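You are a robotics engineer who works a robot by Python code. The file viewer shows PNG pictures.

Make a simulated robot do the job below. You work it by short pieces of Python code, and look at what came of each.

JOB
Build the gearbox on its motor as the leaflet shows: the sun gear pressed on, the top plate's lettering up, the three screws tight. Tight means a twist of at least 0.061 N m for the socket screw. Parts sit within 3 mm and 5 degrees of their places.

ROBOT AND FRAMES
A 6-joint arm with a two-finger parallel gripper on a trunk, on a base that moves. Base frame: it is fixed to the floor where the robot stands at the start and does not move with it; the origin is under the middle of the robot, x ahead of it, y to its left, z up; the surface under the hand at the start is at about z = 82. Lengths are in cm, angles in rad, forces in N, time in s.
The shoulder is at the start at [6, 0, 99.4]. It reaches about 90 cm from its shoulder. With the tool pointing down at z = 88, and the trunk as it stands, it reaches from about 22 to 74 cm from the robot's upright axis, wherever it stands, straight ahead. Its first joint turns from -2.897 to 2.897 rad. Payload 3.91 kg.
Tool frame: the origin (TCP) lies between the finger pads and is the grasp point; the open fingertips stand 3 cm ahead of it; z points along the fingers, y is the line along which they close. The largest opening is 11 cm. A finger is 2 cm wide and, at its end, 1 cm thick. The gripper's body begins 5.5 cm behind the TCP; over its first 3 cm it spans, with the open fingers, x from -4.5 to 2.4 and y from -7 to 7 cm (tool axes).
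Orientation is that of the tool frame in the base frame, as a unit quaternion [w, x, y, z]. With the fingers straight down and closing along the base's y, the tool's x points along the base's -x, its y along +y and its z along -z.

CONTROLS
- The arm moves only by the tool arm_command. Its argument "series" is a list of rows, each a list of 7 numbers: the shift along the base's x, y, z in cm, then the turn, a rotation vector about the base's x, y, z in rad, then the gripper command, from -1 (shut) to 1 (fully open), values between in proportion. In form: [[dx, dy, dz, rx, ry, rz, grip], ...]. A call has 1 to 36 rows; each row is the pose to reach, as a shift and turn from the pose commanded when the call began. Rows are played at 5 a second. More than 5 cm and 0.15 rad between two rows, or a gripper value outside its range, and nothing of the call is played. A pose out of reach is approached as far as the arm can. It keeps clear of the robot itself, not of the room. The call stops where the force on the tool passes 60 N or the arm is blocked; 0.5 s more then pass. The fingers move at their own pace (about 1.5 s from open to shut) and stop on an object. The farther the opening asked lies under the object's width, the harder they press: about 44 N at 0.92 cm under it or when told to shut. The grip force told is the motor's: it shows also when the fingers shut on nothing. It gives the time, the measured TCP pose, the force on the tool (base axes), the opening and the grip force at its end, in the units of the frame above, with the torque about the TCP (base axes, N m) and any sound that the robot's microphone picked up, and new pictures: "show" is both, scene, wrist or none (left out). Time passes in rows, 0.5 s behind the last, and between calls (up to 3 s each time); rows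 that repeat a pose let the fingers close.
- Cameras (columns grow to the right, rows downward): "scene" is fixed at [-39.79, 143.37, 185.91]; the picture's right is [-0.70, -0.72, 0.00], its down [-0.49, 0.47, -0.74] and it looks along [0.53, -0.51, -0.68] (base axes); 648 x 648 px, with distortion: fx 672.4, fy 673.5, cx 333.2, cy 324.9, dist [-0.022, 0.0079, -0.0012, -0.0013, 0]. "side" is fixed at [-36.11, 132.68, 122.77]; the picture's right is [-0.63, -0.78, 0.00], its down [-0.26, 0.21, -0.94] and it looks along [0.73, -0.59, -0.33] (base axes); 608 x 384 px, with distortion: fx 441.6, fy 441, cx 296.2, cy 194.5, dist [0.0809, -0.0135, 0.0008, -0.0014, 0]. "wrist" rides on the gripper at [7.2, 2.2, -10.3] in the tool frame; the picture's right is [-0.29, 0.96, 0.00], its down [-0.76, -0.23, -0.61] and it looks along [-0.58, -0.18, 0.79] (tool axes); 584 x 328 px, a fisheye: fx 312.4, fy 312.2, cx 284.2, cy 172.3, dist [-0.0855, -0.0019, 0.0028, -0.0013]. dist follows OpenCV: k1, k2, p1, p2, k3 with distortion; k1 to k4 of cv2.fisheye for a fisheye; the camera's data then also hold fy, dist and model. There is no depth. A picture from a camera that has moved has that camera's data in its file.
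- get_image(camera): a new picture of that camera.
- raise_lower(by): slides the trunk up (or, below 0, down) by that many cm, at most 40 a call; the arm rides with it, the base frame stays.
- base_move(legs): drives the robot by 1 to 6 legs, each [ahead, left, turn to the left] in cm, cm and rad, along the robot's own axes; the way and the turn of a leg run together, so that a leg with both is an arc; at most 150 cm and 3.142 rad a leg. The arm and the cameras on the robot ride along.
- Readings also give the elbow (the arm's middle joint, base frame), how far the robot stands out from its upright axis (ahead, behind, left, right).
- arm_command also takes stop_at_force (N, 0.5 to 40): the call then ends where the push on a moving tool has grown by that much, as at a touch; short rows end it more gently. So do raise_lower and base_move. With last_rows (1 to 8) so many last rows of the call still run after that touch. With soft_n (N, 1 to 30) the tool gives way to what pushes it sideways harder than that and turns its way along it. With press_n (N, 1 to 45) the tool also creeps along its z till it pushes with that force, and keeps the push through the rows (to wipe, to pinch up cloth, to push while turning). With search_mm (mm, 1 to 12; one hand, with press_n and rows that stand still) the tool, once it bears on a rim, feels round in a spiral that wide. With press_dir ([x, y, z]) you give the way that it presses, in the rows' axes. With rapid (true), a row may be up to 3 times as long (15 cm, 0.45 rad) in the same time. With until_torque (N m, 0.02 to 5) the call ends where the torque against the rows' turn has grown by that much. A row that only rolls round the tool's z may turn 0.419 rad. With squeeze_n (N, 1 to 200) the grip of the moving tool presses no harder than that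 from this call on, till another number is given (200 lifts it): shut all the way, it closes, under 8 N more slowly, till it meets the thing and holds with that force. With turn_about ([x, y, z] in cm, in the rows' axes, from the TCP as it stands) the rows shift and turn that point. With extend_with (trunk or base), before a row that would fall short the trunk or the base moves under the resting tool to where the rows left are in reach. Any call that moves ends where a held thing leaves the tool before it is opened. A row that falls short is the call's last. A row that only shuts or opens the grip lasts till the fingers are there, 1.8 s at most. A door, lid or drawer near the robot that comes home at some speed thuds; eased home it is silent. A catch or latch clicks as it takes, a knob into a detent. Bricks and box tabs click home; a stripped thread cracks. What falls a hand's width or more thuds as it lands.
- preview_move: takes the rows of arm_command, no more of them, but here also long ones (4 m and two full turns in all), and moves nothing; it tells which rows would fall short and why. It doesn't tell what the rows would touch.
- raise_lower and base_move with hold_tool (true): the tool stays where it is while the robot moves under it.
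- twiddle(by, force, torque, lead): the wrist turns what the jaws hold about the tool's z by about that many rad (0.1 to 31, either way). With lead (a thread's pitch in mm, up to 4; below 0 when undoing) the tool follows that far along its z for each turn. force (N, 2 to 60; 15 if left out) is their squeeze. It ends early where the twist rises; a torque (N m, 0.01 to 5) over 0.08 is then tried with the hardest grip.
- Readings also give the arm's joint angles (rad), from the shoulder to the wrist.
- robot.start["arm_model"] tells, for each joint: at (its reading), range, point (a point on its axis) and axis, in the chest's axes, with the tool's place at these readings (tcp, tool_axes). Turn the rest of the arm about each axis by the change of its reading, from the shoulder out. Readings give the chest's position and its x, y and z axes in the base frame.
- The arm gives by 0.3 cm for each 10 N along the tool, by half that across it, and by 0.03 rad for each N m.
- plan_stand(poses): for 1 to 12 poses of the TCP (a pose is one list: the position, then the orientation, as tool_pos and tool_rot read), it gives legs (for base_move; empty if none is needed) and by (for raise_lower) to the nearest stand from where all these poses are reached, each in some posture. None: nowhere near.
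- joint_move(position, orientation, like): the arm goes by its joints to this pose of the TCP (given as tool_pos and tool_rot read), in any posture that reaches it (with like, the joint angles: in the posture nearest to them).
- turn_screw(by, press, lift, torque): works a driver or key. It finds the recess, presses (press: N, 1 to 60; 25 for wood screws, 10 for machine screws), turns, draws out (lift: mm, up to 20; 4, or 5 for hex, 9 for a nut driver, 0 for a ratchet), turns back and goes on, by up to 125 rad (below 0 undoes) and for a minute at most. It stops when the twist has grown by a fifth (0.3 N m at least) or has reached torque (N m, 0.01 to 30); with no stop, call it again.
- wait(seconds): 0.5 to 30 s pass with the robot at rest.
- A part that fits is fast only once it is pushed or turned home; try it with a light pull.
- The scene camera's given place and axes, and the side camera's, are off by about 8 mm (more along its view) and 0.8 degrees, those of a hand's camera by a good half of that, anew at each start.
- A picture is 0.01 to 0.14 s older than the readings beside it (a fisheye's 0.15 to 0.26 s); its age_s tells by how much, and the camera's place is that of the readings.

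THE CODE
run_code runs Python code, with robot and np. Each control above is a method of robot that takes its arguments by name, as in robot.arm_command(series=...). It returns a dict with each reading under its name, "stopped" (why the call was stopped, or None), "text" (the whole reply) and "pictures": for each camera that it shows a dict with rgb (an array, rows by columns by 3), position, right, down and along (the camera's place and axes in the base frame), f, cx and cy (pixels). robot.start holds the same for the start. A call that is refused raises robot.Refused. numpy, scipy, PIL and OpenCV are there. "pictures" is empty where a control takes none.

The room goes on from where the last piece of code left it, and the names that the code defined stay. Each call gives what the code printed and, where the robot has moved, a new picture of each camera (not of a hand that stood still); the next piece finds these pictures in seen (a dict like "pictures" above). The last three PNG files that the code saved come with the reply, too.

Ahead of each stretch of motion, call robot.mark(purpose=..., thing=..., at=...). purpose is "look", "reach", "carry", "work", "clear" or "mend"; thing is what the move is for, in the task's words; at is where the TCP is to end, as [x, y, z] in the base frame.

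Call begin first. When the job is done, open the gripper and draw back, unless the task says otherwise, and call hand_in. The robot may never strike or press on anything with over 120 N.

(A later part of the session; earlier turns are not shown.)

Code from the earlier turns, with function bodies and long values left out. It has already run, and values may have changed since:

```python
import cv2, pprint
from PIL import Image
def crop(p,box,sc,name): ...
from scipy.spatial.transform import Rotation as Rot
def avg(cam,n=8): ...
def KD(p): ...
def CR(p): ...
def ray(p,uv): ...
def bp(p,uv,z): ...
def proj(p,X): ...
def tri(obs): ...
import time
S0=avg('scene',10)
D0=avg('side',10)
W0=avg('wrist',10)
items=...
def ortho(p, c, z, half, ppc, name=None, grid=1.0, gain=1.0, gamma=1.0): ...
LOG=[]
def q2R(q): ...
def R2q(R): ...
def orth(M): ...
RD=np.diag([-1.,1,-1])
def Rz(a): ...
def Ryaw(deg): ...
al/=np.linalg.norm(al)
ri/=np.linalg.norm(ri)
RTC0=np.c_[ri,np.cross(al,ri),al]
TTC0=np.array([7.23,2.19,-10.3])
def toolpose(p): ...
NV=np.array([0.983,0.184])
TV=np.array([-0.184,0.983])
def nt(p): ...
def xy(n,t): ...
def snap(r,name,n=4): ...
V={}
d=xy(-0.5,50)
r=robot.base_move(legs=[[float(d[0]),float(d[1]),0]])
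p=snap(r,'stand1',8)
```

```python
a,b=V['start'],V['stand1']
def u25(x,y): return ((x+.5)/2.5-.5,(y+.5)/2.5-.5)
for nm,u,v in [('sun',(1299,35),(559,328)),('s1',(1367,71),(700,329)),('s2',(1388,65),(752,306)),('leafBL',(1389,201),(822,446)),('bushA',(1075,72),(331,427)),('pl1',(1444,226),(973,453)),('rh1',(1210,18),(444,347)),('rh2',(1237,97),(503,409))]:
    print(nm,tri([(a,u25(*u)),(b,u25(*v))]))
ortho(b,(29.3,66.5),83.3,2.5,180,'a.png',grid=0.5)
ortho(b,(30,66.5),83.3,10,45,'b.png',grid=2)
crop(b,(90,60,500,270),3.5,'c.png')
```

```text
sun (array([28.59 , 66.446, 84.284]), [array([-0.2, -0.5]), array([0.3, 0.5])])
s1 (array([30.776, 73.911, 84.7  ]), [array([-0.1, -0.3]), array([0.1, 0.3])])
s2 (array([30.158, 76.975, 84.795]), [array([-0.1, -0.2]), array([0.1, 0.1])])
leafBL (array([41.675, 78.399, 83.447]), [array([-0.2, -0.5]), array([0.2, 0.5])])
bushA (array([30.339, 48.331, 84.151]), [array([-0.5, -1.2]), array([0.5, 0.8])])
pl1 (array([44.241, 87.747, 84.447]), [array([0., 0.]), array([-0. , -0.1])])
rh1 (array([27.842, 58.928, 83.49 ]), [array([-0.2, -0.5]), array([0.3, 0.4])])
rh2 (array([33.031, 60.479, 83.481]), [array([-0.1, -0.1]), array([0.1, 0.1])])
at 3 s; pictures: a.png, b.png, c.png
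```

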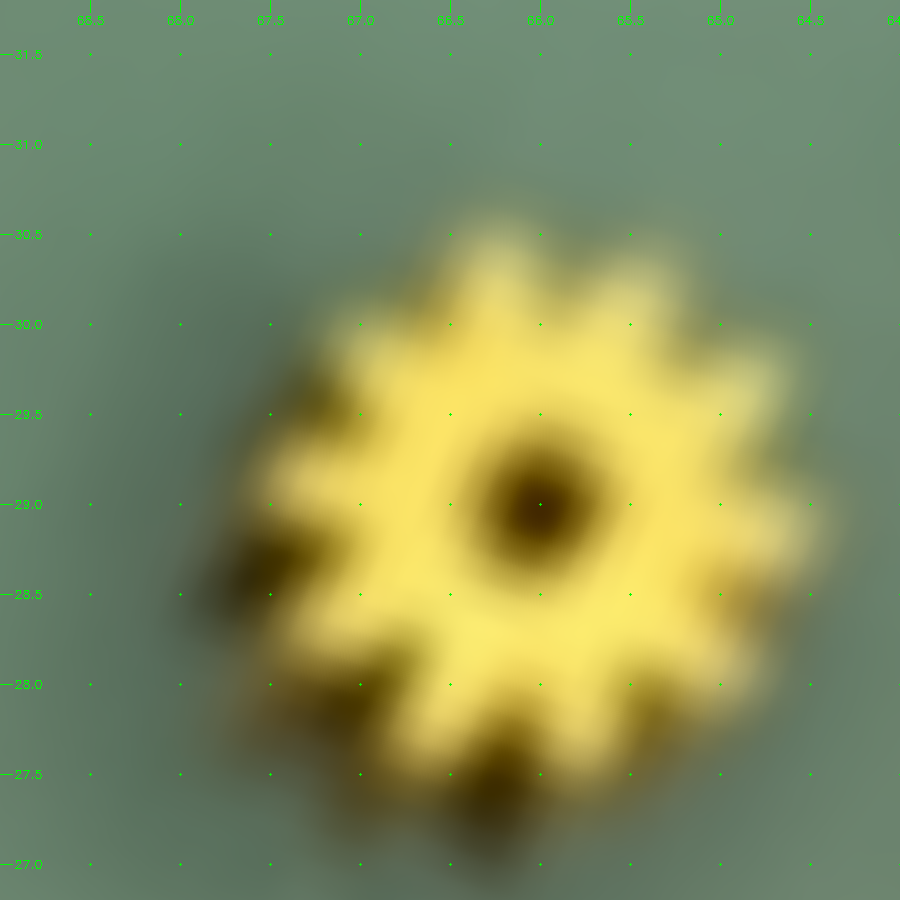

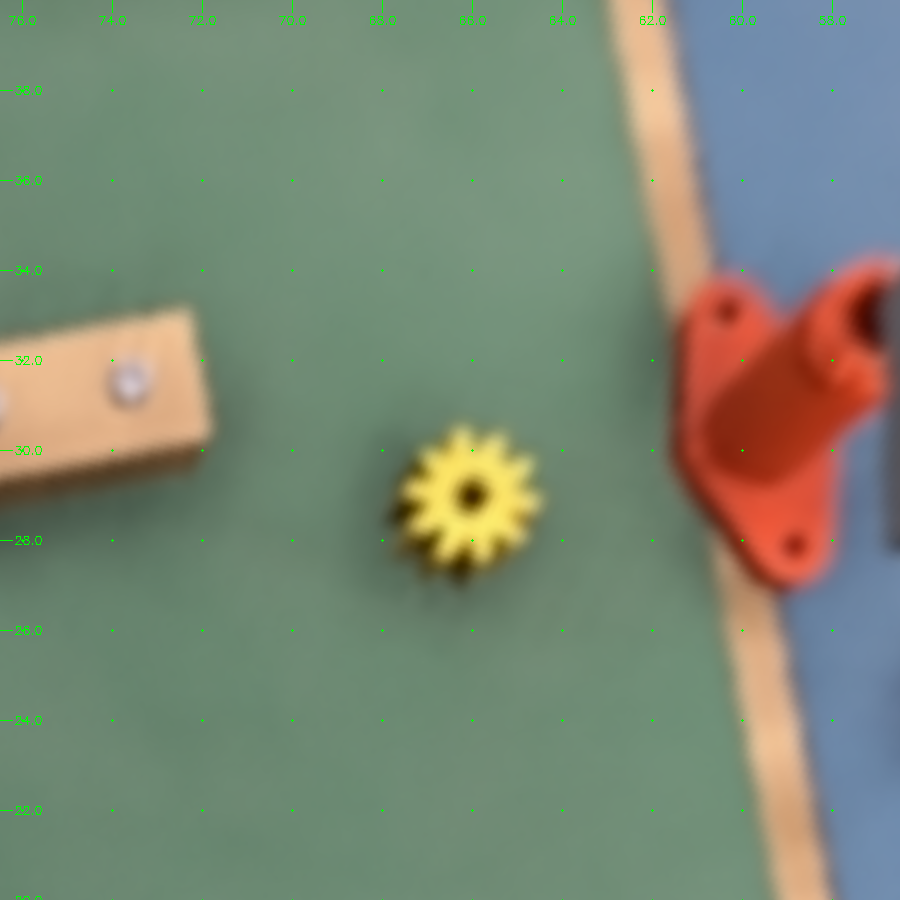

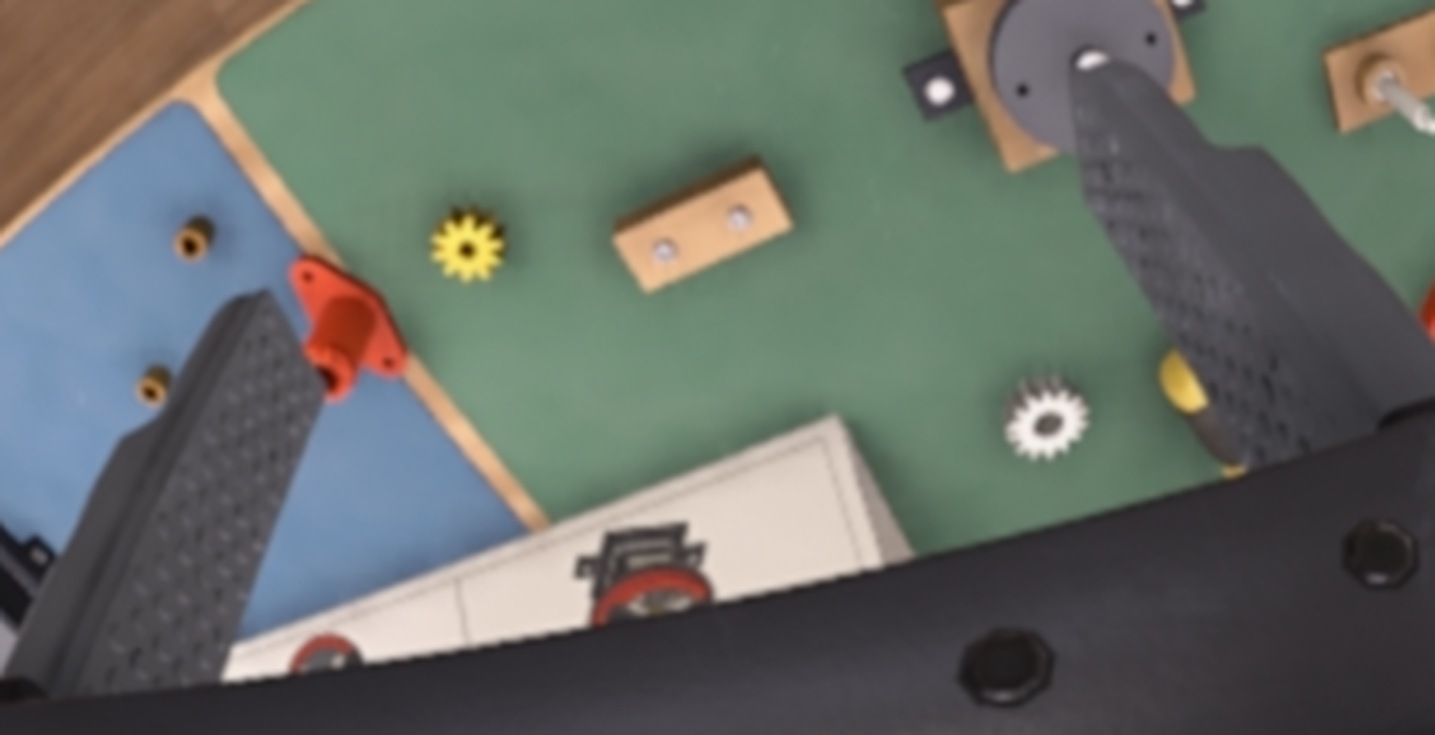

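```python
from scipy.interpolate import PchipInterpolator, CubicSpline
class St: pass
st=St(); st.p=V['stand1']['tp'].copy(); st.R=V['stand1']['tR'].copy(); st.g=1.0
def gw(w): return float(np.clip(2*w/11-1,-1,1))
def path_rows(pos,R=None,w=None,via=(),v=18.,wv=0.6,round_=4.,nmin=3,gfrac=(0,0.8)):
    R=st.R if R is None else R
    pts=[st.p]+[np.array(x,float) for x in via]+[np.array(pos,float)]
    dense=[pts[0]]
    for i in range(1,len(pts)-1):
        a,b,c=pts[i-1],pts[i],pts[i+1]
        la,lc=np.linalg.norm(a-b),np.linalg.norm(c-b)
        ra=min(round_,la*0.5);rc=min(round_,lc*0.5)
        A=b+(a-b)/la*ra;C=b+(c-b)/lc*rc
        for t in np.linspace(0,1,12): dense.append((1-t)**2*A+2*t*(1-t)*b+t*t*C)
    dense.append(pts[-1]); dense=np.array(dense)
    s=np.r_[0,np.cumsum(np.linalg.norm(np.diff(dense,axis=0),axis=1)+1e-9)];L=s[-1]
    rv=Rot.from_matrix(R@st.R.T).as_rotvec();ang=np.linalg.norm(rv)
    T=max(L/v,ang/wv); n=max(nmin,int(np.ceil(T*5))+2)
    sp=np.minimum(1,np.minimum(np.arange(1,n+1),np.arange(n,0,-1))/3.); u=np.cumsum(sp)/sp.sum()
    g1=st.g if w is None else gw(w)
    rows=[]
    for x in u:
        P=np.array([np.interp(x*L,s,dense[:,k]) for k in range(3)])
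        gf=np.clip((x-gfrac[0])/(gfrac[1]-gfrac[0]),0,1)
        rows.append([*(P-st.p),*(rv*x),st.g+(g1-st.g)*gf])
    return np.array(rows)
def play(rows,name,n=4,**kw):
    rows=[[float(x) for x in r] for r in rows]
    r=robot.arm_command(series=rows,**kw)
    p=snap(r,name,n); want=st.p+np.array(rows[-1][:3])
    print('   rows',len(rows),'miss',p['tp']-want,'M',r['moment'],{k:v for k,v in r.items() if k not in KNOWN})
    st.p=p['tp'].copy();st.R=p['tR'].copy();st.g=rows[-1][6];st.r=r
    return p
KNOWN=set(robot.start.keys())
def go(name,pos,R=None,w=None,via=(),v=18.,wv=0.6,round_=4.,nmin=3,gfrac=(0,0.8),hold=0,n=4,**kw):
    rows=path_rows(pos,R,w,via,v,wv,round_,nmin,gfrac)
    rows=list(rows)+[rows[-1]]*hold
    return play(rows,name,n,**kw)
robot.mark(purpose='reach',thing='sun gear',at=[28.8,66.5,86])
p=go('sun_a',[28.0,67.5,95.0],Ryaw(10),w=7,n=8)
crop(p,(0,0,584,328),2.5,'a.png')
```

```text
sun_a cam-tcp [28.022 67.648 95.068] read [28.09, 67.53, 95.2] rot(cam) [-0.029 -0.058 10.026] rot(read) [ 0.    -0.115  9.984] w 7.0 gf 0.0 F [0.1, -0.1, -0.8] stop None
   rows 9 miss [0.022 0.148 0.068] M [0.03, 0.01, 0.0] {"joints allow a turn about the tool's z of": [2.618, -3.316]}
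at 5 s; pictures: scene, wrist, side, a.png
```

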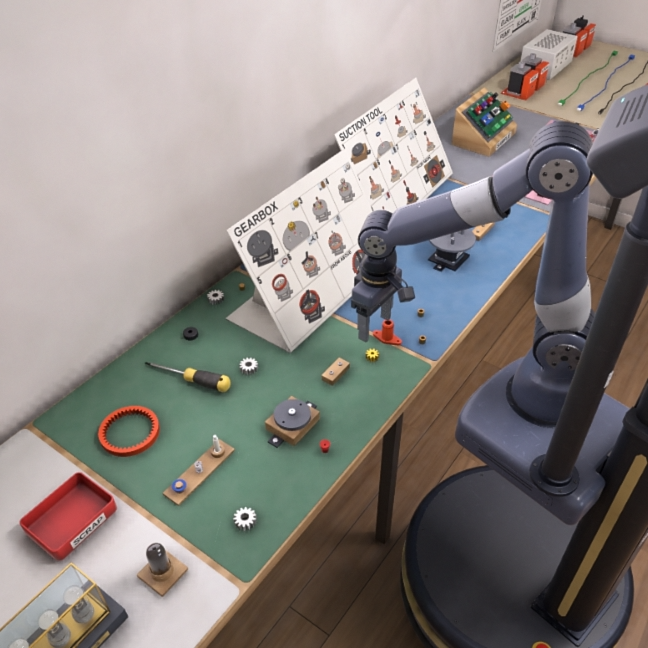

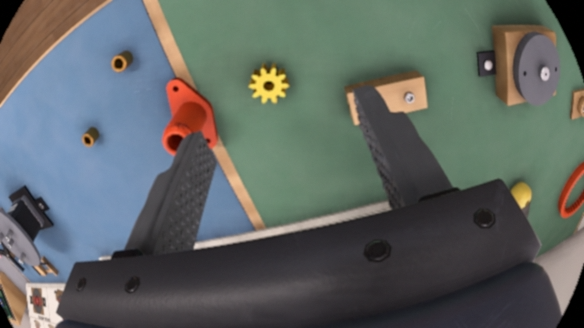

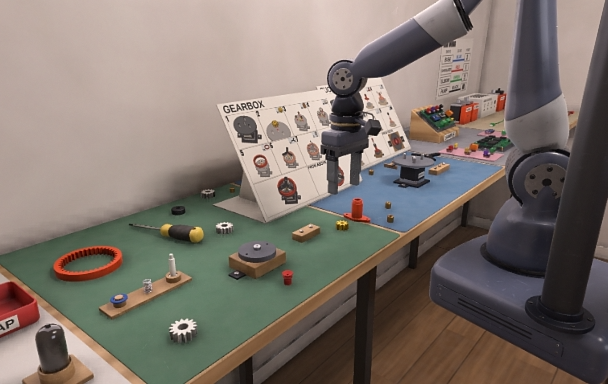

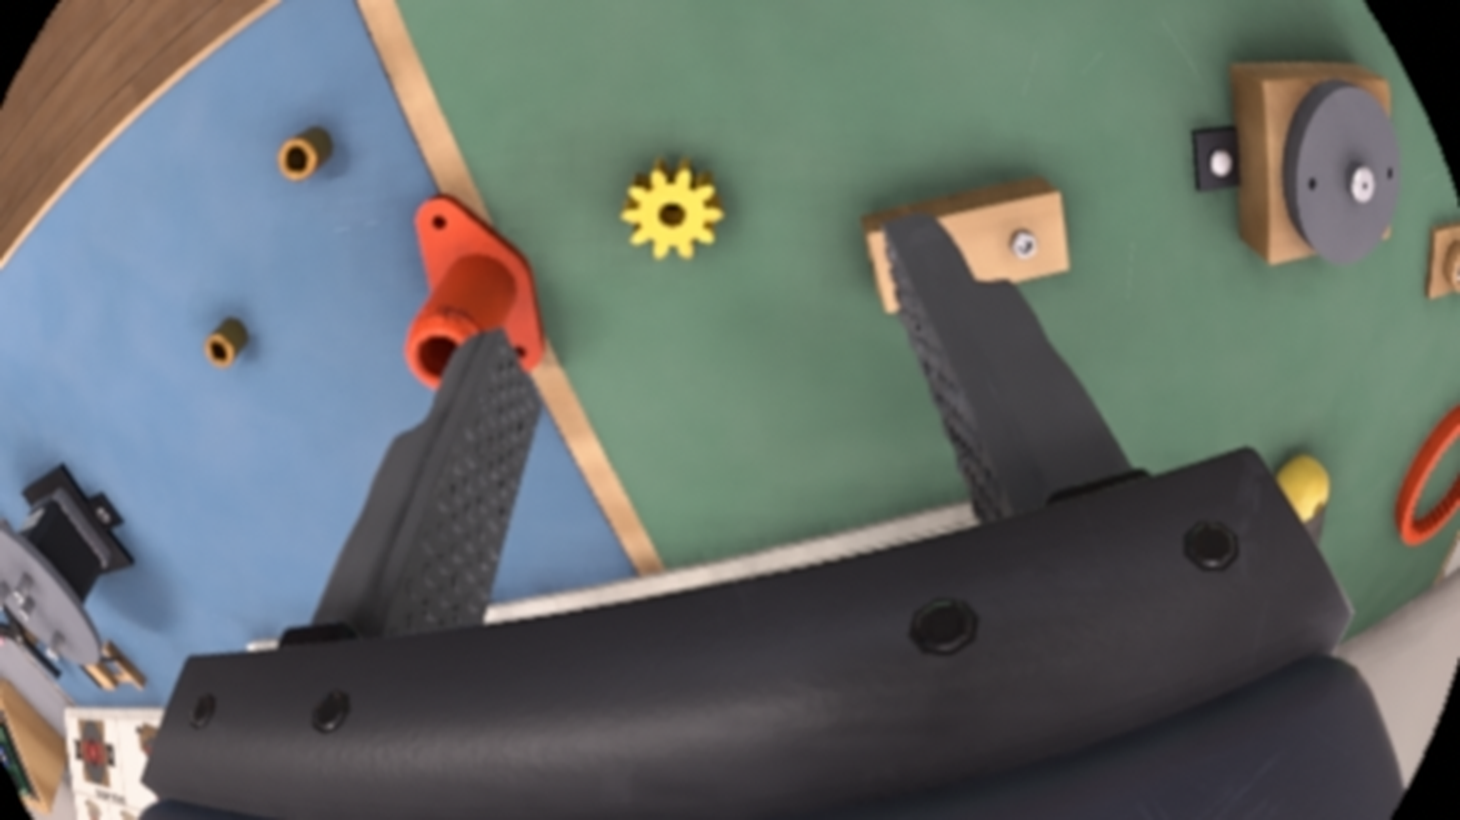

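```python
def zoom(p,box,sc,name=None,gain=1.,gamma=1.,pts=(),tick=10):
    src=p.get('rgbf',p['rgb']).astype(np.float32)
    x0,y0,x1,y1=box
    U=(x0+np.arange(int((x1-x0)*sc))/sc).astype(np.float32);W=(y0+np.arange(int((y1-y0)*sc))/sc).astype(np.float32)
    im=cv2.remap(src,*np.meshgrid(U,W),cv2.INTER_CUBIC)
    im=np.clip(255*(np.clip(im*gain,0,255)/255)**gamma,0,255).astype(np.uint8).copy()
    if tick:
        for u in range(int(np.ceil(x0/tick)*tick),x1,tick):
            cv2.putText(im,str(u),(int((u-x0)*sc)-10,14),0,0.4,(255,0,255),1)
            for w in range(int(np.ceil(y0/tick)*tick),y1,tick): cv2.circle(im,(int((u-x0)*sc),int((w-y0)*sc)),1,(255,0,255),-1)
        for w in range(int(np.ceil(y0/tick)*tick),y1,tick): cv2.putText(im,str(w),(0,int((w-y0)*sc)+4),0,0.4,(255,0,255),1)
    for q in np.array(pts).reshape(-1,2): cv2.circle(im,(int(round((q[0]-x0)*sc)),int(round((q[1]-y0)*sc))),1,(255,0,0),-1)
    if name: Image.fromarray(im).save(name)
    return im
def t2w(p,X): return np.array(X,float).reshape(-1,3)@p['tR'].T+p['tp']
def fpts(w):
    o=[]
    for s in(-1,1):
        for x in np.linspace(-1,1,5): o.append([x,s*w/2,3])
        for z in np.linspace(-2,3,11): o+= [[-1,s*w/2,z],[1,s*w/2,z]]
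        o.append([1,s*(w/2+1),3])
    return o
ims=[]
for nm,w,bl,br in [('start',11,(135,130,195,200),(385,65,445,135)),('sun_a',7,(165,120,225,190),(342,72,402,142))]:
    p=V[nm];q=proj(p,t2w(p,fpts(w)))
    ims.append(np.hstack([zoom(p,bl,11,gain=1.4,pts=q),zoom(p,br,11,gain=1.4,pts=q)]))
Image.fromarray(ims[0]).save('a.png');Image.fromarray(ims[1]).save('b.png')
p=V['stand1'];Image.fromarray(np.hstack([zoom(p,(135,130,195,200),11,gain=1.7),zoom(p,(385,65,445,135),11,gain=1.7)])).save('c.png')
```

```text
at 5 s; pictures: a.png, b.png, c.png
```

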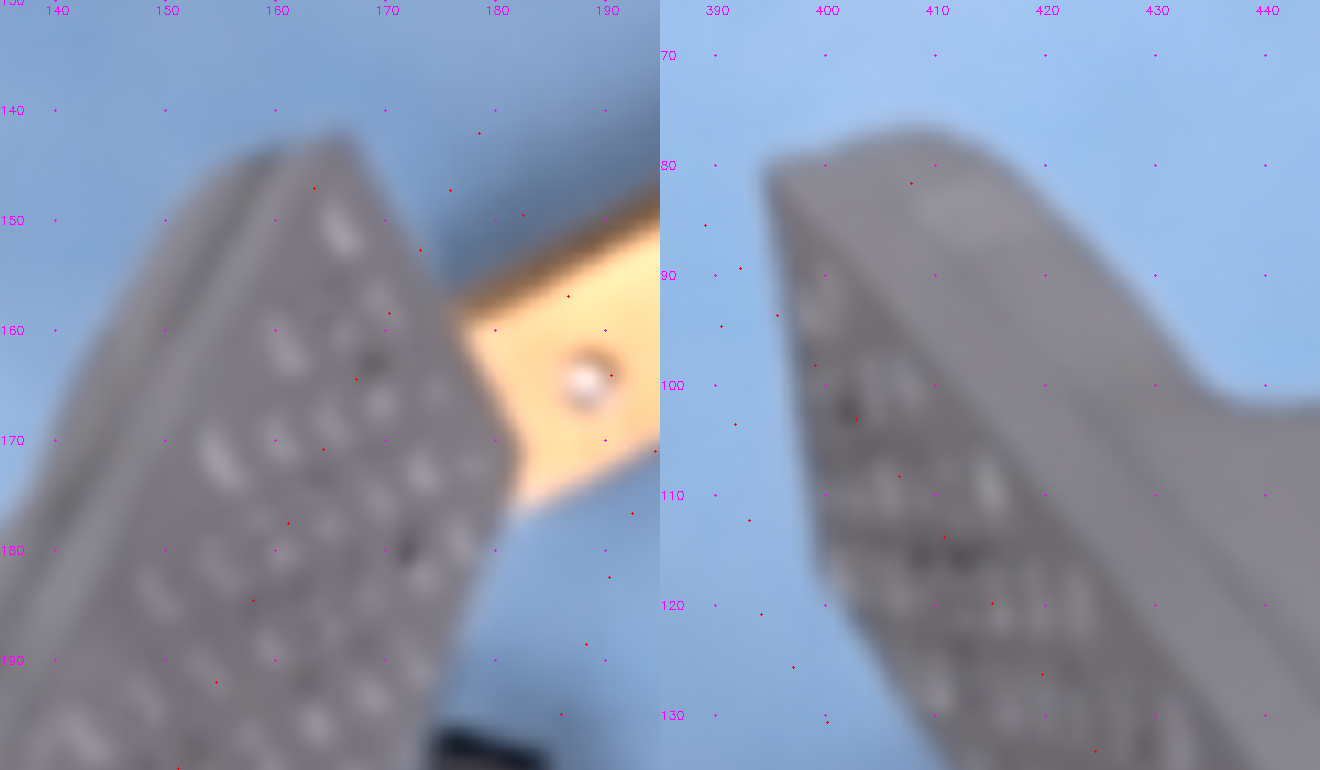

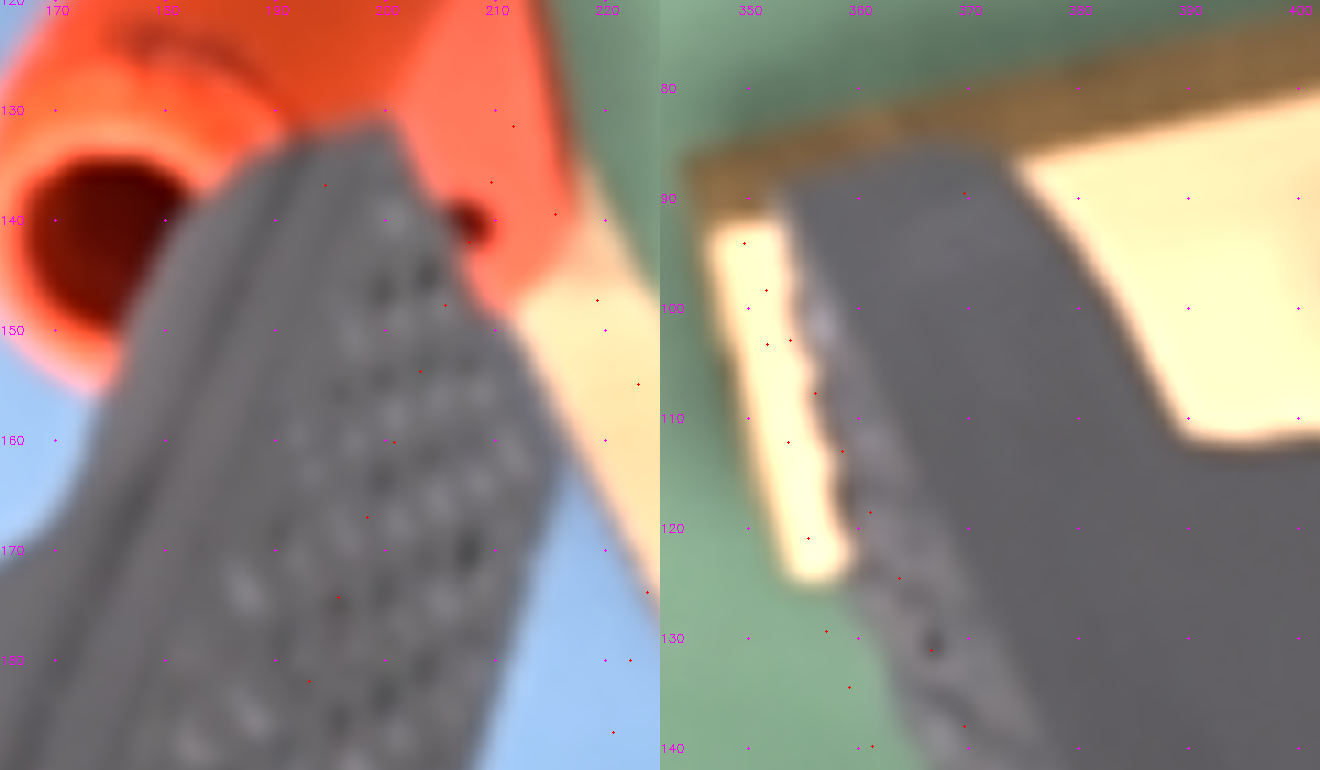

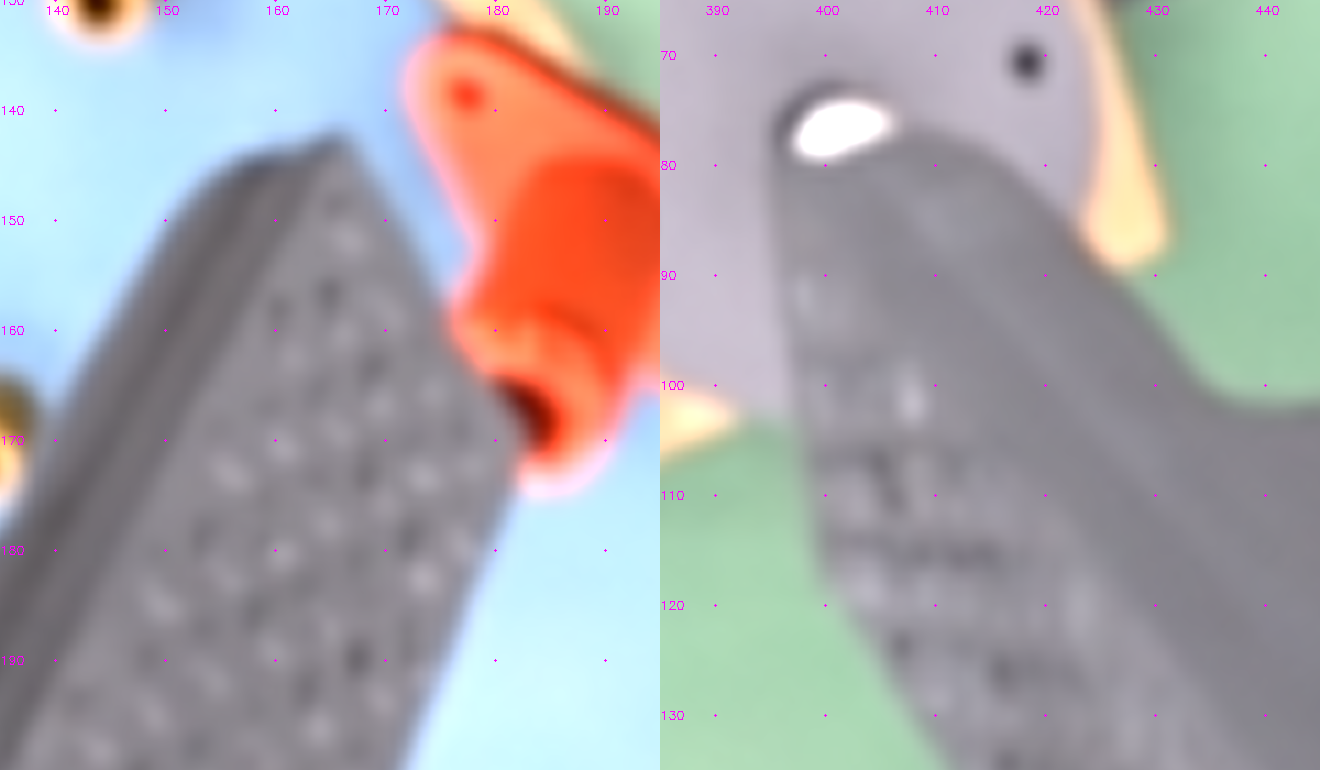

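```python
from scipy.optimize import least_squares, minimize
from scipy.ndimage import map_coordinates
CAL=np.zeros(6)
def cal(p,c=None,dp=None):
    c=CAL if c is None else c
    q=dict(p); tR,tp=p['tR'],p['tp']
    if dp is not None: tR=Rot.from_rotvec(dp[3:]).as_matrix()@tR; tp=tp+dp[:3]; q['tR']=tR;q['tp']=tp
    R=tR@Rot.from_rotvec(c[3:6]).as_matrix()@RTC0
    q['position']=tp+tR@(TTC0+c[:3]); q['right'],q['down'],q['along']=R.T
    return q
def samp(p,uv):
    uv=np.array(uv).reshape(-1,2)
    return np.stack([map_coordinates(p['rgbf'][...,k],[uv[:,1],uv[:,0]],order=1,mode='nearest') for k in range(3)],-1)
def radsym(p,uv,z,rad,r0=0.0):
    c0=bp(p,uv,z); rs=np.linspace(max(r0,rad/8),rad,8); th=np.linspace(0,2*np.pi,36,endpoint=False)
    off=np.stack([np.outer(rs,np.cos(th)),np.outer(rs,np.sin(th)),np.zeros((8,36))],-1).reshape(-1,3)
    def f(d):
        v=samp(p,proj(p,c0+[d[0],d[1],0]+off)).reshape(8,36,3); return ((v-v.mean(1,keepdims=True))**2).mean()
    r=minimize(f,[0,0],method='Nelder-Mead',options=dict(initial_simplex=[[0,0],[.03,0],[0,.03]],xatol=1e-3,fatol=1e-2))
    return proj(p,c0+[r.x[0],r.x[1],0])
OBS=[]
def addobs(view,lm,uv,z,rad,refine=True):
    p=cal(V[view]); u=radsym(p,uv,z,rad) if refine else np.array(uv,float)
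    if np.linalg.norm(u-uv)>1.5: print('moved',view,lm,u-uv)
    OBS.append((view,lm,u))
L={'sun':(84.2,.65,{'start':(1299,35),'stand1':(559,328),'sun_a':(672,214)}),
's1':(84.7,.45,{'start':(1367,71),'stand1':(700,329)}),
's2':(84.7,.45,{'start':(1388,65),'stand1':(752,306),'sun_a':(1024,244)}),
'bushA':(84.2,.55,{'start':(1075,72),'stand1':(331,427),'sun_a':(220,350)}),
'bushB':(84.2,.55,{'stand1':(361,325),'sun_a':(297,160)}),
'pl1':(84.3,1.0,{'start':(1444,226),'stand1':(973,453)}),
'rh1':(83.4,.4,{'start':(1210,18),'stand1':(444,347),'sun_a':(440,222)}),
'rh2':(83.4,.4,{'start':(1237,97),'stand1':(503,409)}),
'b2':(83.3,.6,{'stand1':(897,214),'sun_a':(1221,163)}),
'h1':(85.5,.4,{'stand1':(955,214),'sun_a':(1313,184)}),
'h2':(85.5,.4,{'stand1':(1047,177),'sun_a':(1390,174)}),
}
for lm,(z,rad,d) in L.items():
    for v,u in d.items(): addobs(v,lm,np.array(u25(*u)),z,rad)
FOBS=[(11,-1,1,(166.2,141.0)),(11,-1,-1,(183.0,171.8)),(11,1,1,(393.8,79.7)),(11,1,-1,(399.3,117.8)),(7,-1,1,(200.3,129.8)),(7,-1,-1,(216.6,162.0)),(7,1,1,(352.3,88.8))]
def toolcam(c):
    p=dict(V['start']);p['tp']=np.zeros(3);p['tR']=np.eye(3);return cal(p,c)
def BA(sp=0.05,sr=0.001,sz=0.1,sg=0.2,spx=0.3,show=True):
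    lms=sorted({o[1] for o in OBS});lms=[l for l in lms if sum(o[1]==l for o in OBS)>1]
    ob=[o for o in OBS if o[1] in lms];vs=sorted({o[0] for o in ob})
    X0=np.array([tri([(cal(V[o[0]]),o[2]) for o in ob if o[1]==l])[0] for l in lms])
    x0=np.r_[CAL,0,0,0,X0.ravel(),np.zeros(6*len(vs))]
    def f(x,parts=False):
        c=x[:6];fz,fg,fw=x[6:9];X=x[9:9+3*len(lms)].reshape(-1,3);D=x[9+3*len(lms):].reshape(-1,6)
        e=[];nm=[]
        for i,v in enumerate(vs):
            oo=[o for o in ob if o[0]==v];nm+=[(v,o[1]) for o in oo]
            e.append(proj(cal(V[v],c,D[i]),X[[lms.index(o[1]) for o in oo]]).reshape(-1,2)-np.array([o[2] for o in oo]))
        e=np.vstack(e)
        ef=proj(toolcam(c),[[sx*(1+fw),sy*(w+fg)/2,3+fz] for w,sy,sx,u in FOBS])-np.array([o[3] for o in FOBS])
        if parts: return nm,e,ef,X,D
        return np.r_[e.ravel()/spx,ef.ravel()/0.4,c[:3]/0.45,c[3:]/0.008,fz/sz,fg/sg,fw/0.05,(D[:,:3]/sp).ravel(),(D[:,3:]/sr).ravel()]
    r=least_squares(f,x0,x_scale='jac');sd=np.sqrt(np.diag(np.linalg.inv(r.jac.T@r.jac)))
    nm,e,ef,X,D=f(r.x,True)
    print('cost',2*r.cost,'t',r.x[:3],'+-',sd[:3],'r',np.degrees(r.x[3:6]),'+-',np.degrees(sd[3:6]),'finger',r.x[6:9],sd[6:9],'rms',e.std(),ef.std())
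    if show:
        for l,x in zip(lms,X): print('  ',l,x)
        for v,d in zip(vs,D): print('  ',v,d[:3],np.degrees(d[3:]))
        print([(n,np.round(x,1)) for n,x in zip(nm,e) if np.abs(x).max()>0.6])
    return r.x[:6],dict(zip(lms,X)),dict(zip(vs,D))
c,LM,DP=BA()
BA(sz=1,show=False);BA(sp=0.005,sr=0.0001,show=False);
```

```text
moved sun_a s2 [1.426 1.154]
cost 52.0454946549583 t [-0.592 -0.061  0.745] +- [0.064 0.041 0.133] r [-0.282 -0.069 -0.297] +- [0.123 0.199 0.082] finger [-0.037  0.242 -0.003] [0.098 0.07  0.011] rms 0.2464806930286416 0.2362590667464068
   b2 [28.218 85.886 82.593]
   bushA [31.163 48.661 83.448]
   bushB [25.016 55.047 83.323]
   h1 [27.595 88.512 85.443]
   h2 [26.551 93.823 85.461]
   pl1 [44.792 88.082 83.896]
   rh1 [28.511 59.232 82.785]
   rh2 [33.606 60.781 82.841]
   s1 [31.365 74.057 84.294]
   s2 [30.757 77.194 84.242]
   sun [29.154 66.618 83.662]
   stand1 [-0.031  0.004 -0.004] [-0.014 -0.005  0.073]
   start [0.032 0.015 0.017] [ 0.026 -0.006 -0.035]
   sun_a [-0.001 -0.019 -0.013] [ 0.01   0.011 -0.072]
[(('stand1', 's2'), array([-0. , -0.6])), (('start', 's2'), array([0.8, 1. ]))]
cost 49.60393740345841 t [-0.603 -0.066  0.138] +- [0.065 0.04  0.411] r [-0.283 -0.082 -0.299] +- [0.122 0.198 0.082] finger [-0.672  0.222 -0.005] [0.418 0.071 0.011] rms 0.24655486483775618 0.23578727000812746
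cost 62.45900304842799 t [-0.594 -0.074  0.737] +- [0.048 0.025 0.131] r [-0.37  -0.063 -0.232] +- [0.051 0.058 0.034] finger [-0.036  0.244 -0.004] [0.098 0.07  0.011] rms 0.28336680831920114 0.3165973764968682
at 5 s; pictures: none, as the robot has not moved
```

```python
OBS[:]=[o for o in OBS if o[1] not in('s1','s2')]
CAL,LM,DP=BA(show=False)
g=LM['sun'];print(g)
p=go('sun_b',[g[0]+0.25,g[1]+0.04,88.3],Ryaw(10),w=4.6,v=10,n=8)
zoom(p,(150,40,400,220),5,'a.png',tick=20)
ortho(cal(p),g,g[2],2.5,180,'b.png',grid=0.5)
crop(p,(0,0,584,328),2.5,'c.png')
```

```text
cost 20.801198671316783 t [-0.588 -0.014  0.755] +- [0.065 0.043 0.133] r [-0.118 -0.096 -0.24 ] +- [0.133 0.2   0.085] finger [-0.037  0.245 -0.003] [0.098 0.07  0.011] rms 0.10051245405959981 0.2248121921799597
[29.216 66.562 83.519]
sun_b cam-tcp [29.397 66.415 88.268] read [29.34, 66.59, 88.3] rot(cam) [-0.167  0.203  9.995] rot(read) [0.    0.115 9.984] w 4.74 gf 0.0 F [0.4, 0.2, 0.2] stop None
   rows 6 miss [-0.07  -0.187 -0.032] M [-0.02, 0.01, 0.02] {"joints allow a turn about the tool's z of": [2.618, -3.316]}
at 7 s; pictures: scene, wrist, side, a.png, b.png, c.png
```

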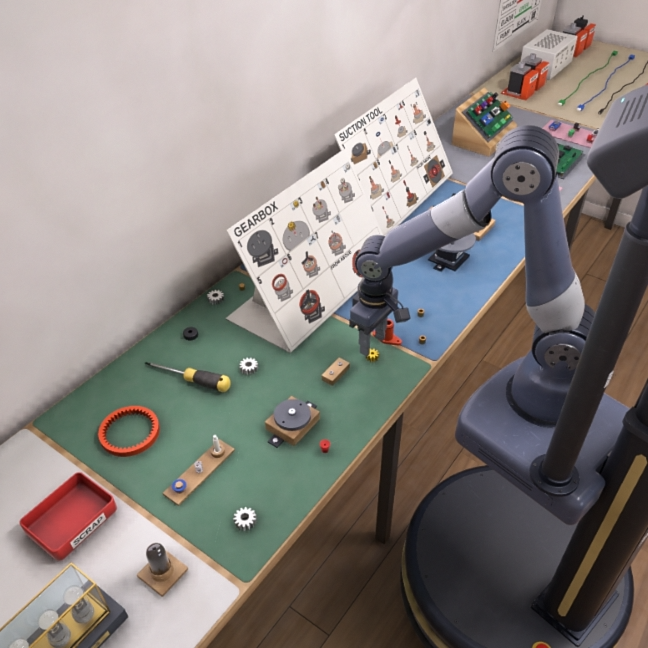

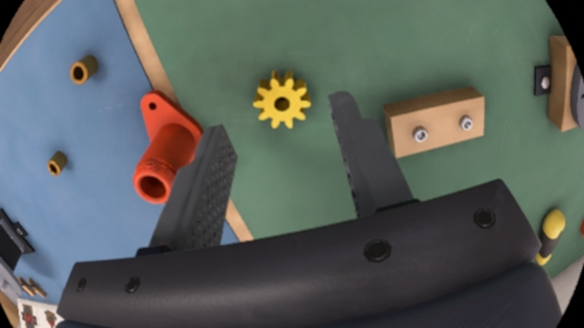

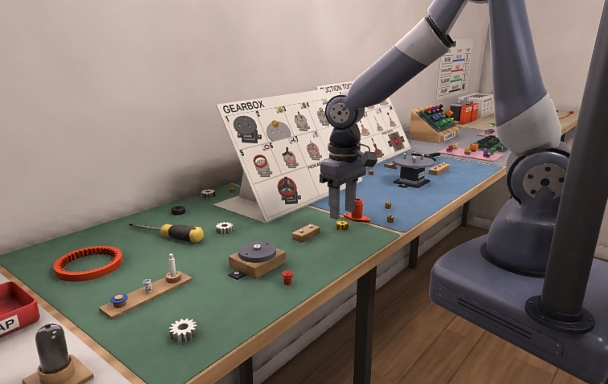

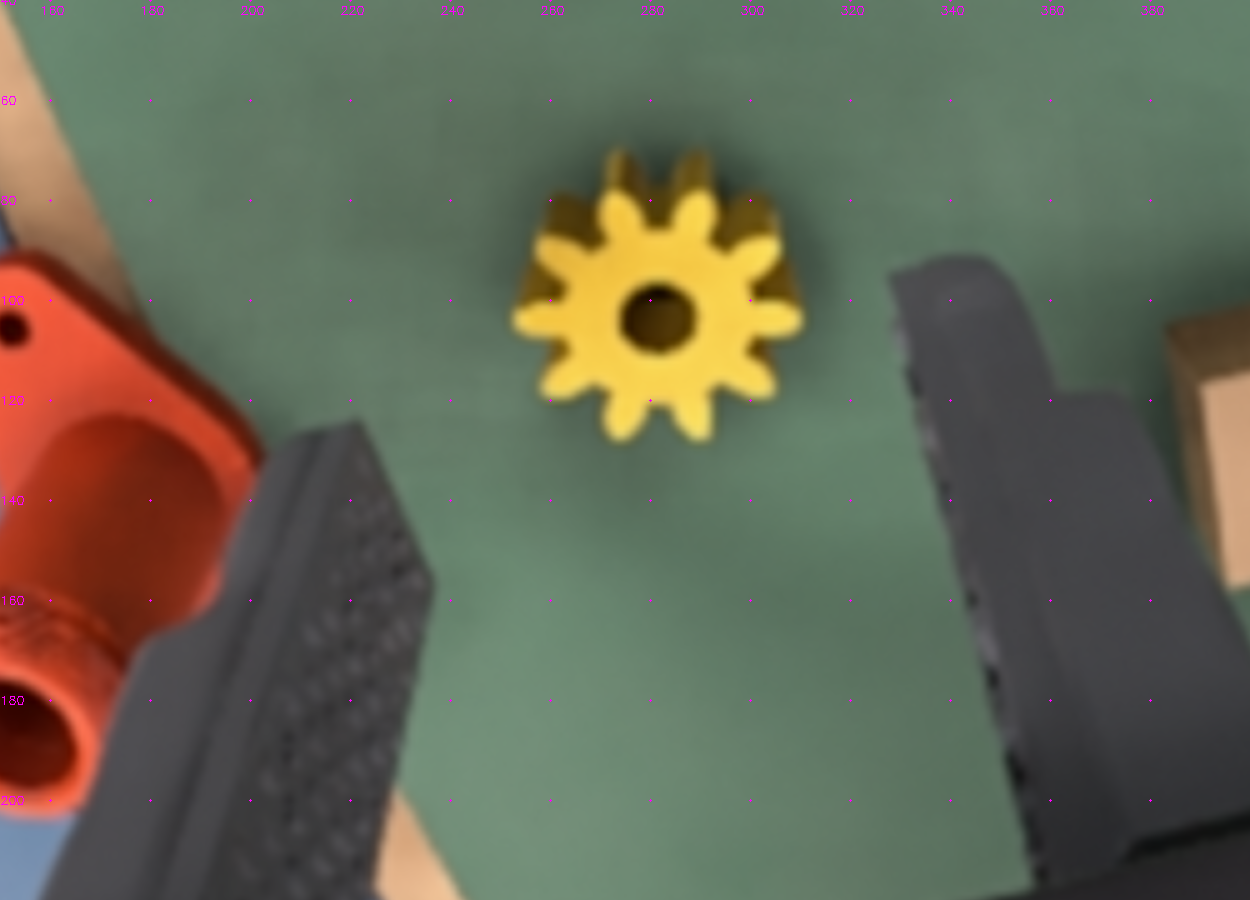

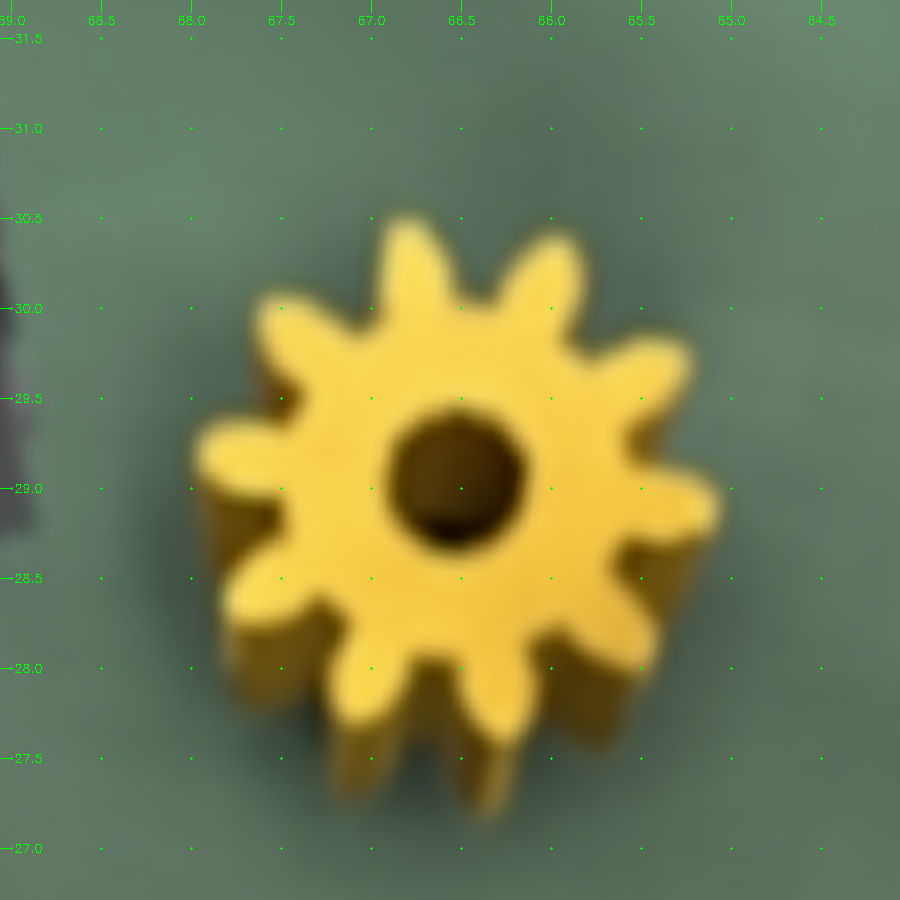

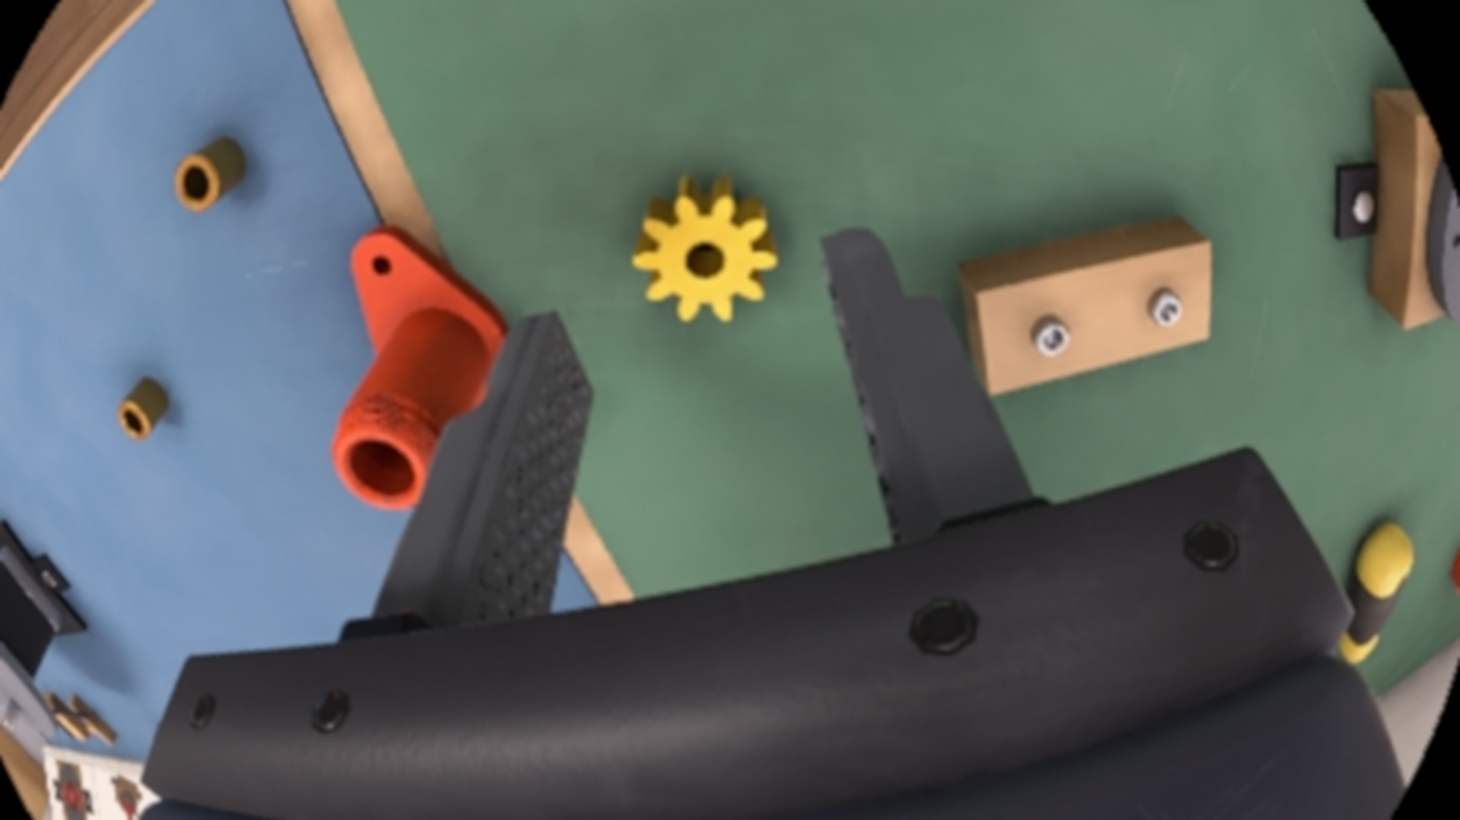

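```python
for lm,z,rad,u in [('sun',83.6,.65,(706,260)),('bushA',83.5,.55,(133,421)),('bushB',83.5,.55,(196,182)),('rh1',82.8,.4,(382,265))]:
    addobs('sun_b',lm,np.array(u25(*u)),z,rad)
FOBS+= [(4.74,-1,1,(222.0,123.7)),(4.74,-1,-1,(237.2,156.3)),(4.74,1,1,(327.3,94.8))]
CAL,LM,DP=BA()
def gear_poly(N,m,ph,internal=False,thin=0.04,ra=None):
    rp=N*m/2; al=np.radians(20); rb=rp*np.cos(al); inv=lambda a:np.tan(a)-a
    ro=(rp+(1.25 if internal else 1.0)*m) if ra is None else ra; rf=rp-(1.0 if internal else 1.1)*m
    rs=np.linspace(rf,ro,6); s=np.pi*m/2+(thin if internal else -thin)
    h=s/(2*rp)+inv(al)-inv(np.arccos(np.minimum(1,rb/rs)))
    a=np.r_[-h,h[::-1]];r=np.r_[rs,rs[::-1]]
    A=(ph+2*np.pi*np.arange(N)[:,None]/N+a).ravel();Rr=np.tile(r,N)
    return np.c_[Rr*np.cos(A),Rr*np.sin(A)]
def circ(r,n=32):
    a=np.linspace(0,2*np.pi,n,endpoint=False);return np.c_[r*np.cos(a),r*np.sin(a)]
def at(P,c,dz=0,R=None):
    Q=np.c_[P,np.full(len(P),dz)]
    if R is not None: Q=Q@R.T
    return Q+np.array(c,float)
def prism(p,P,c,h,lab,R=None,nb=5):
    T=at(P,c,0,R);B=at(P,c,-h,R);T2=np.roll(T,-1,0);B2=np.roll(B,-1,0)
    up=np.array([0,0,1.]) if R is None else R[:,2]
    nrm=np.cross(T2-T,up);v=p['position']-T
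    vis=(nrm*v).sum(1)>0; ang=np.arctan2(np.cross(v,nrm)@up,(nrm*v).sum(1)); b=np.clip(((ang/np.pi+.5)*nb).astype(int),0,nb-1)
    out=[(lab+'s%d'%(nb//2),B)]
    for i in np.argsort(-np.linalg.norm(v,axis=1)):
        if vis[i]: out.append((lab+'s%d'%b[i],np.array([T[i],T2[i],B2[i],B[i]])))
    return out+[(lab+'t',T)]
SS=8
def raster(p,layers,box):
    x0,y0,x1,y1=box;labs={'bg':0};im=np.zeros(((y1-y0)*SS,(x1-x0)*SS),np.uint8)
    allp=proj(p,np.vstack([l[1] for l in layers]));k=0
    for l,P in layers:
        uv=allp[k:k+len(P)];k+=len(P)
        q=np.round((((uv-[x0,y0])+.5)*SS-.5)*16).astype(np.int32)
        cv2.fillPoly(im,[q],labs.setdefault(l,len(labs)),8,4)
    return im,labs
def synth(p,layers,box,sig,mask,ret=False):
    x0,y0,x1,y1=box;im,labs=raster(p,layers,box);H,W=y1-y0,x1-x0
    yy,xx=np.mgrid[-1:1:H*1j,-1:1:W*1j];Bs=[]
    for l,i in labs.items():
        m=cv2.GaussianBlur(cv2.resize((im==i).astype(np.float32),(W,H),interpolation=cv2.INTER_AREA),(0,0),sig)
        Bs.append(m)
        if l=='bg': Bs+=[m*xx,m*yy,m*xx*xx,m*yy*yy,m*xx*yy,m*yy**3,m*xx*xx*yy]
        elif l.endswith('t') or l.endswith('h'): Bs+=[m*xx,m*yy]
    A=np.stack([b[mask] for b in Bs],1).astype(float);Y=p['rgbf'][y0:y1,x0:x1][mask].astype(float)
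    co=np.linalg.solve(A.T@A+1e-3*np.eye(A.shape[1]),A.T@Y)
    if ret: return np.stack(Bs,-1)@co
    return (A@co-Y).ravel()
def finger_layers(p,w=None):
    w=p['r']['width'] if w is None else w; out=[]
    for s in(-1,1):
        y0=s*(w+FG)/2
        for (za,zb,th,hw) in((3,0.6,1.0,1.0),(0.9,-6,1.9,1.0)):
            out.append(t2w(p,[[x,y,z] for x in(-hw,hw) for y in(y0,y0+s*th) for z in(za,zb)]))
    return out
FG=0.24
BODY=np.array([[0,262],[75,260],[200,246],[350,215],[500,176],[584,176],[584,328],[0,328]],np.int32)
def handmask(p,dil=3):
    m=np.zeros((328,584),np.uint8)
    for P in finger_layers(p): cv2.fillConvexPoly(m,cv2.convexHull(np.round(proj(p,P)).astype(np.int32)),1)
    cv2.fillPoly(m,[BODY],1)
    return cv2.dilate(m,np.ones((2*dil+1,2*dil+1),np.uint8))>0
def fit(ps,fn,x0,step,margin=3,sig=0.95,name=None,excl=None,it=12,prior=None,hm=True,roi=None):
    if isinstance(ps,dict): ps=[ps]
    x=np.array(x0,float);step=np.array(step,float)*np.ones(len(x))
    for outer in range(2):
        ctx=[]
        for p in ps:
            Ls=(roi or fn)(p,x);uv=proj(p,np.vstack([l[1] for l in Ls]));mg=margin+4
            box=(int(max(0,uv[:,0].min()-mg)),int(max(0,uv[:,1].min()-mg)),int(min(584,uv[:,0].max()+mg+1)),int(min(328,uv[:,1].max()+mg+1)))
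            im,_=raster(p,Ls,box);m=cv2.dilate((im[SS//2::SS,SS//2::SS]>0).astype(np.uint8),cv2.getStructuringElement(cv2.MORPH_ELLIPSE,(2*margin+1,)*2))>0
            if hm: m&=~handmask(p,2)[box[1]:box[3],box[0]:box[2]]
            if excl:
                e,_=raster(p,excl(p),box); m&=~(cv2.dilate((e[SS//2::SS,SS//2::SS]>0).astype(np.uint8),np.ones((5,5),np.uint8))>0)
            ctx.append((p,box,m))
        def f(x):
            e=np.concatenate([synth(p,fn(p,x),box,sig,m) for p,box,m in ctx])
            return e if prior is None else np.r_[e,prior(x)]
        e=f(x)
        for k in range(it//2):
            J=np.stack([(f(x+np.eye(len(x))[i]*step)-f(x-np.eye(len(x))[i]*step))/2 for i in range(len(x))],1)
            H=J.T@J;d=-np.linalg.solve(H+1e-4*np.trace(H)/len(x)*np.eye(len(x)),J.T@e);best=None
            for a in(2.,1,.5,.2):
                e2=f(x+a*d*step)
                if (e2**2).sum()<((e if best is None else best[1])**2).sum(): best=(a,e2)
            if best is None: break
            x=x+best[0]*d*step;e=best[1]
    if name:
        rows=[]
        for p,box,m in ctx:
            a=p['rgbf'][box[1]:box[3],box[0]:box[2]];b=synth(p,fn(p,x),box,sig,m,True)*m[...,None]
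            t=np.clip(np.hstack([a,b,(128+2*(a-b))*m[...,None]]),0,255).astype(np.uint8)
            rows.append(cv2.resize(t,(900,int(t.shape[0]*900/t.shape[1])),interpolation=cv2.INTER_CUBIC))
        Image.fromarray(np.vstack(rows)).save(name)
    return x,np.sqrt((e**2).mean())
def gearL(p,c,ph,N,m,h,rb,lab='g',R=None): return prism(p,gear_poly(N,m,ph),c,h,lab,R)+[(lab+'h',at(circ(rb),c,0,R))]
def tubeL(p,c,ro,ri,h,lab='b',R=None): return prism(p,circ(ro),c,h,lab,R)+([(lab+'h',at(circ(ri),c,0,R))] if ri>0 else [])
def cv(n): return cal(V[n],dp=DP.get(n))
t=time.time()
print(fit([cv('sun_b'),cv('sun_a'),cv('stand1'),cv('start')],lambda p,x:gearL(p,x[:3],x[3],10,x[4],x[5],x[6]),[*LM['sun'],np.radians(11),.245,1.1,.4],[.015,.015,.015,.015,.003,.03,.015],name='a.png'),time.time()-t)
for b,vs,nm in[('bushA',['sun_b','sun_a','start'],'b.png'),('bushB',['sun_b','sun_a','stand1'],'c.png')]:
    print(b,fit([cv(v) for v in vs],lambda p,x:tubeL(p,x[:3],x[3],x[4],x[5]),[*LM[b],.62,.4,1.2],.02,name=nm))
```

```text
cost 30.563775285855346 t [-0.669 -0.005  0.766] +- [0.045 0.033 0.114] r [-0.062  0.168 -0.216] +- [0.107 0.147 0.076] finger [-0.039  0.212 -0.016] [0.098 0.04  0.008] rms 0.09475515913985369 0.2650276136897096
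   b2 [28.135 85.788 82.55 ]
   bushA [31.092 48.489 83.38 ]
   bushB [24.878 55.05  83.455]
   h1 [27.528 88.419 85.386]
   h2 [26.497 93.723 85.381]
   pl1 [44.828 87.989 83.541]
   rh1 [28.464 59.087 82.607]
   rh2 [33.564 60.619 82.655]
   sun [29.133 66.525 83.441]
   stand1 [-0.011  0.023 -0.022] [ 0.002 -0.     0.062]
   start [ 0.03  -0.001 -0.003] [-0.013 -0.015 -0.009]
   sun_a [-0.082 -0.037  0.013] [ 0.019  0.03  -0.088]
   sun_b [0.062 0.014 0.013] [ 0.002 -0.007  0.009]
[]
(array([29.171, 66.524, 83.375,  0.201,  0.25 ,  1.091,  0.395]), np.float64(8.45969406309823)) 0.8626766204833984
bushA (array([31.109, 48.495, 83.325,  0.738,  0.418,  1.275]), np.float64(6.613286271313434))
bushB (array([24.891, 55.018, 83.41 ,  0.736,  0.449,  1.355]), np.float64(5.628851856714057))
at 7 s; pictures: a.png, b.png, c.png
```

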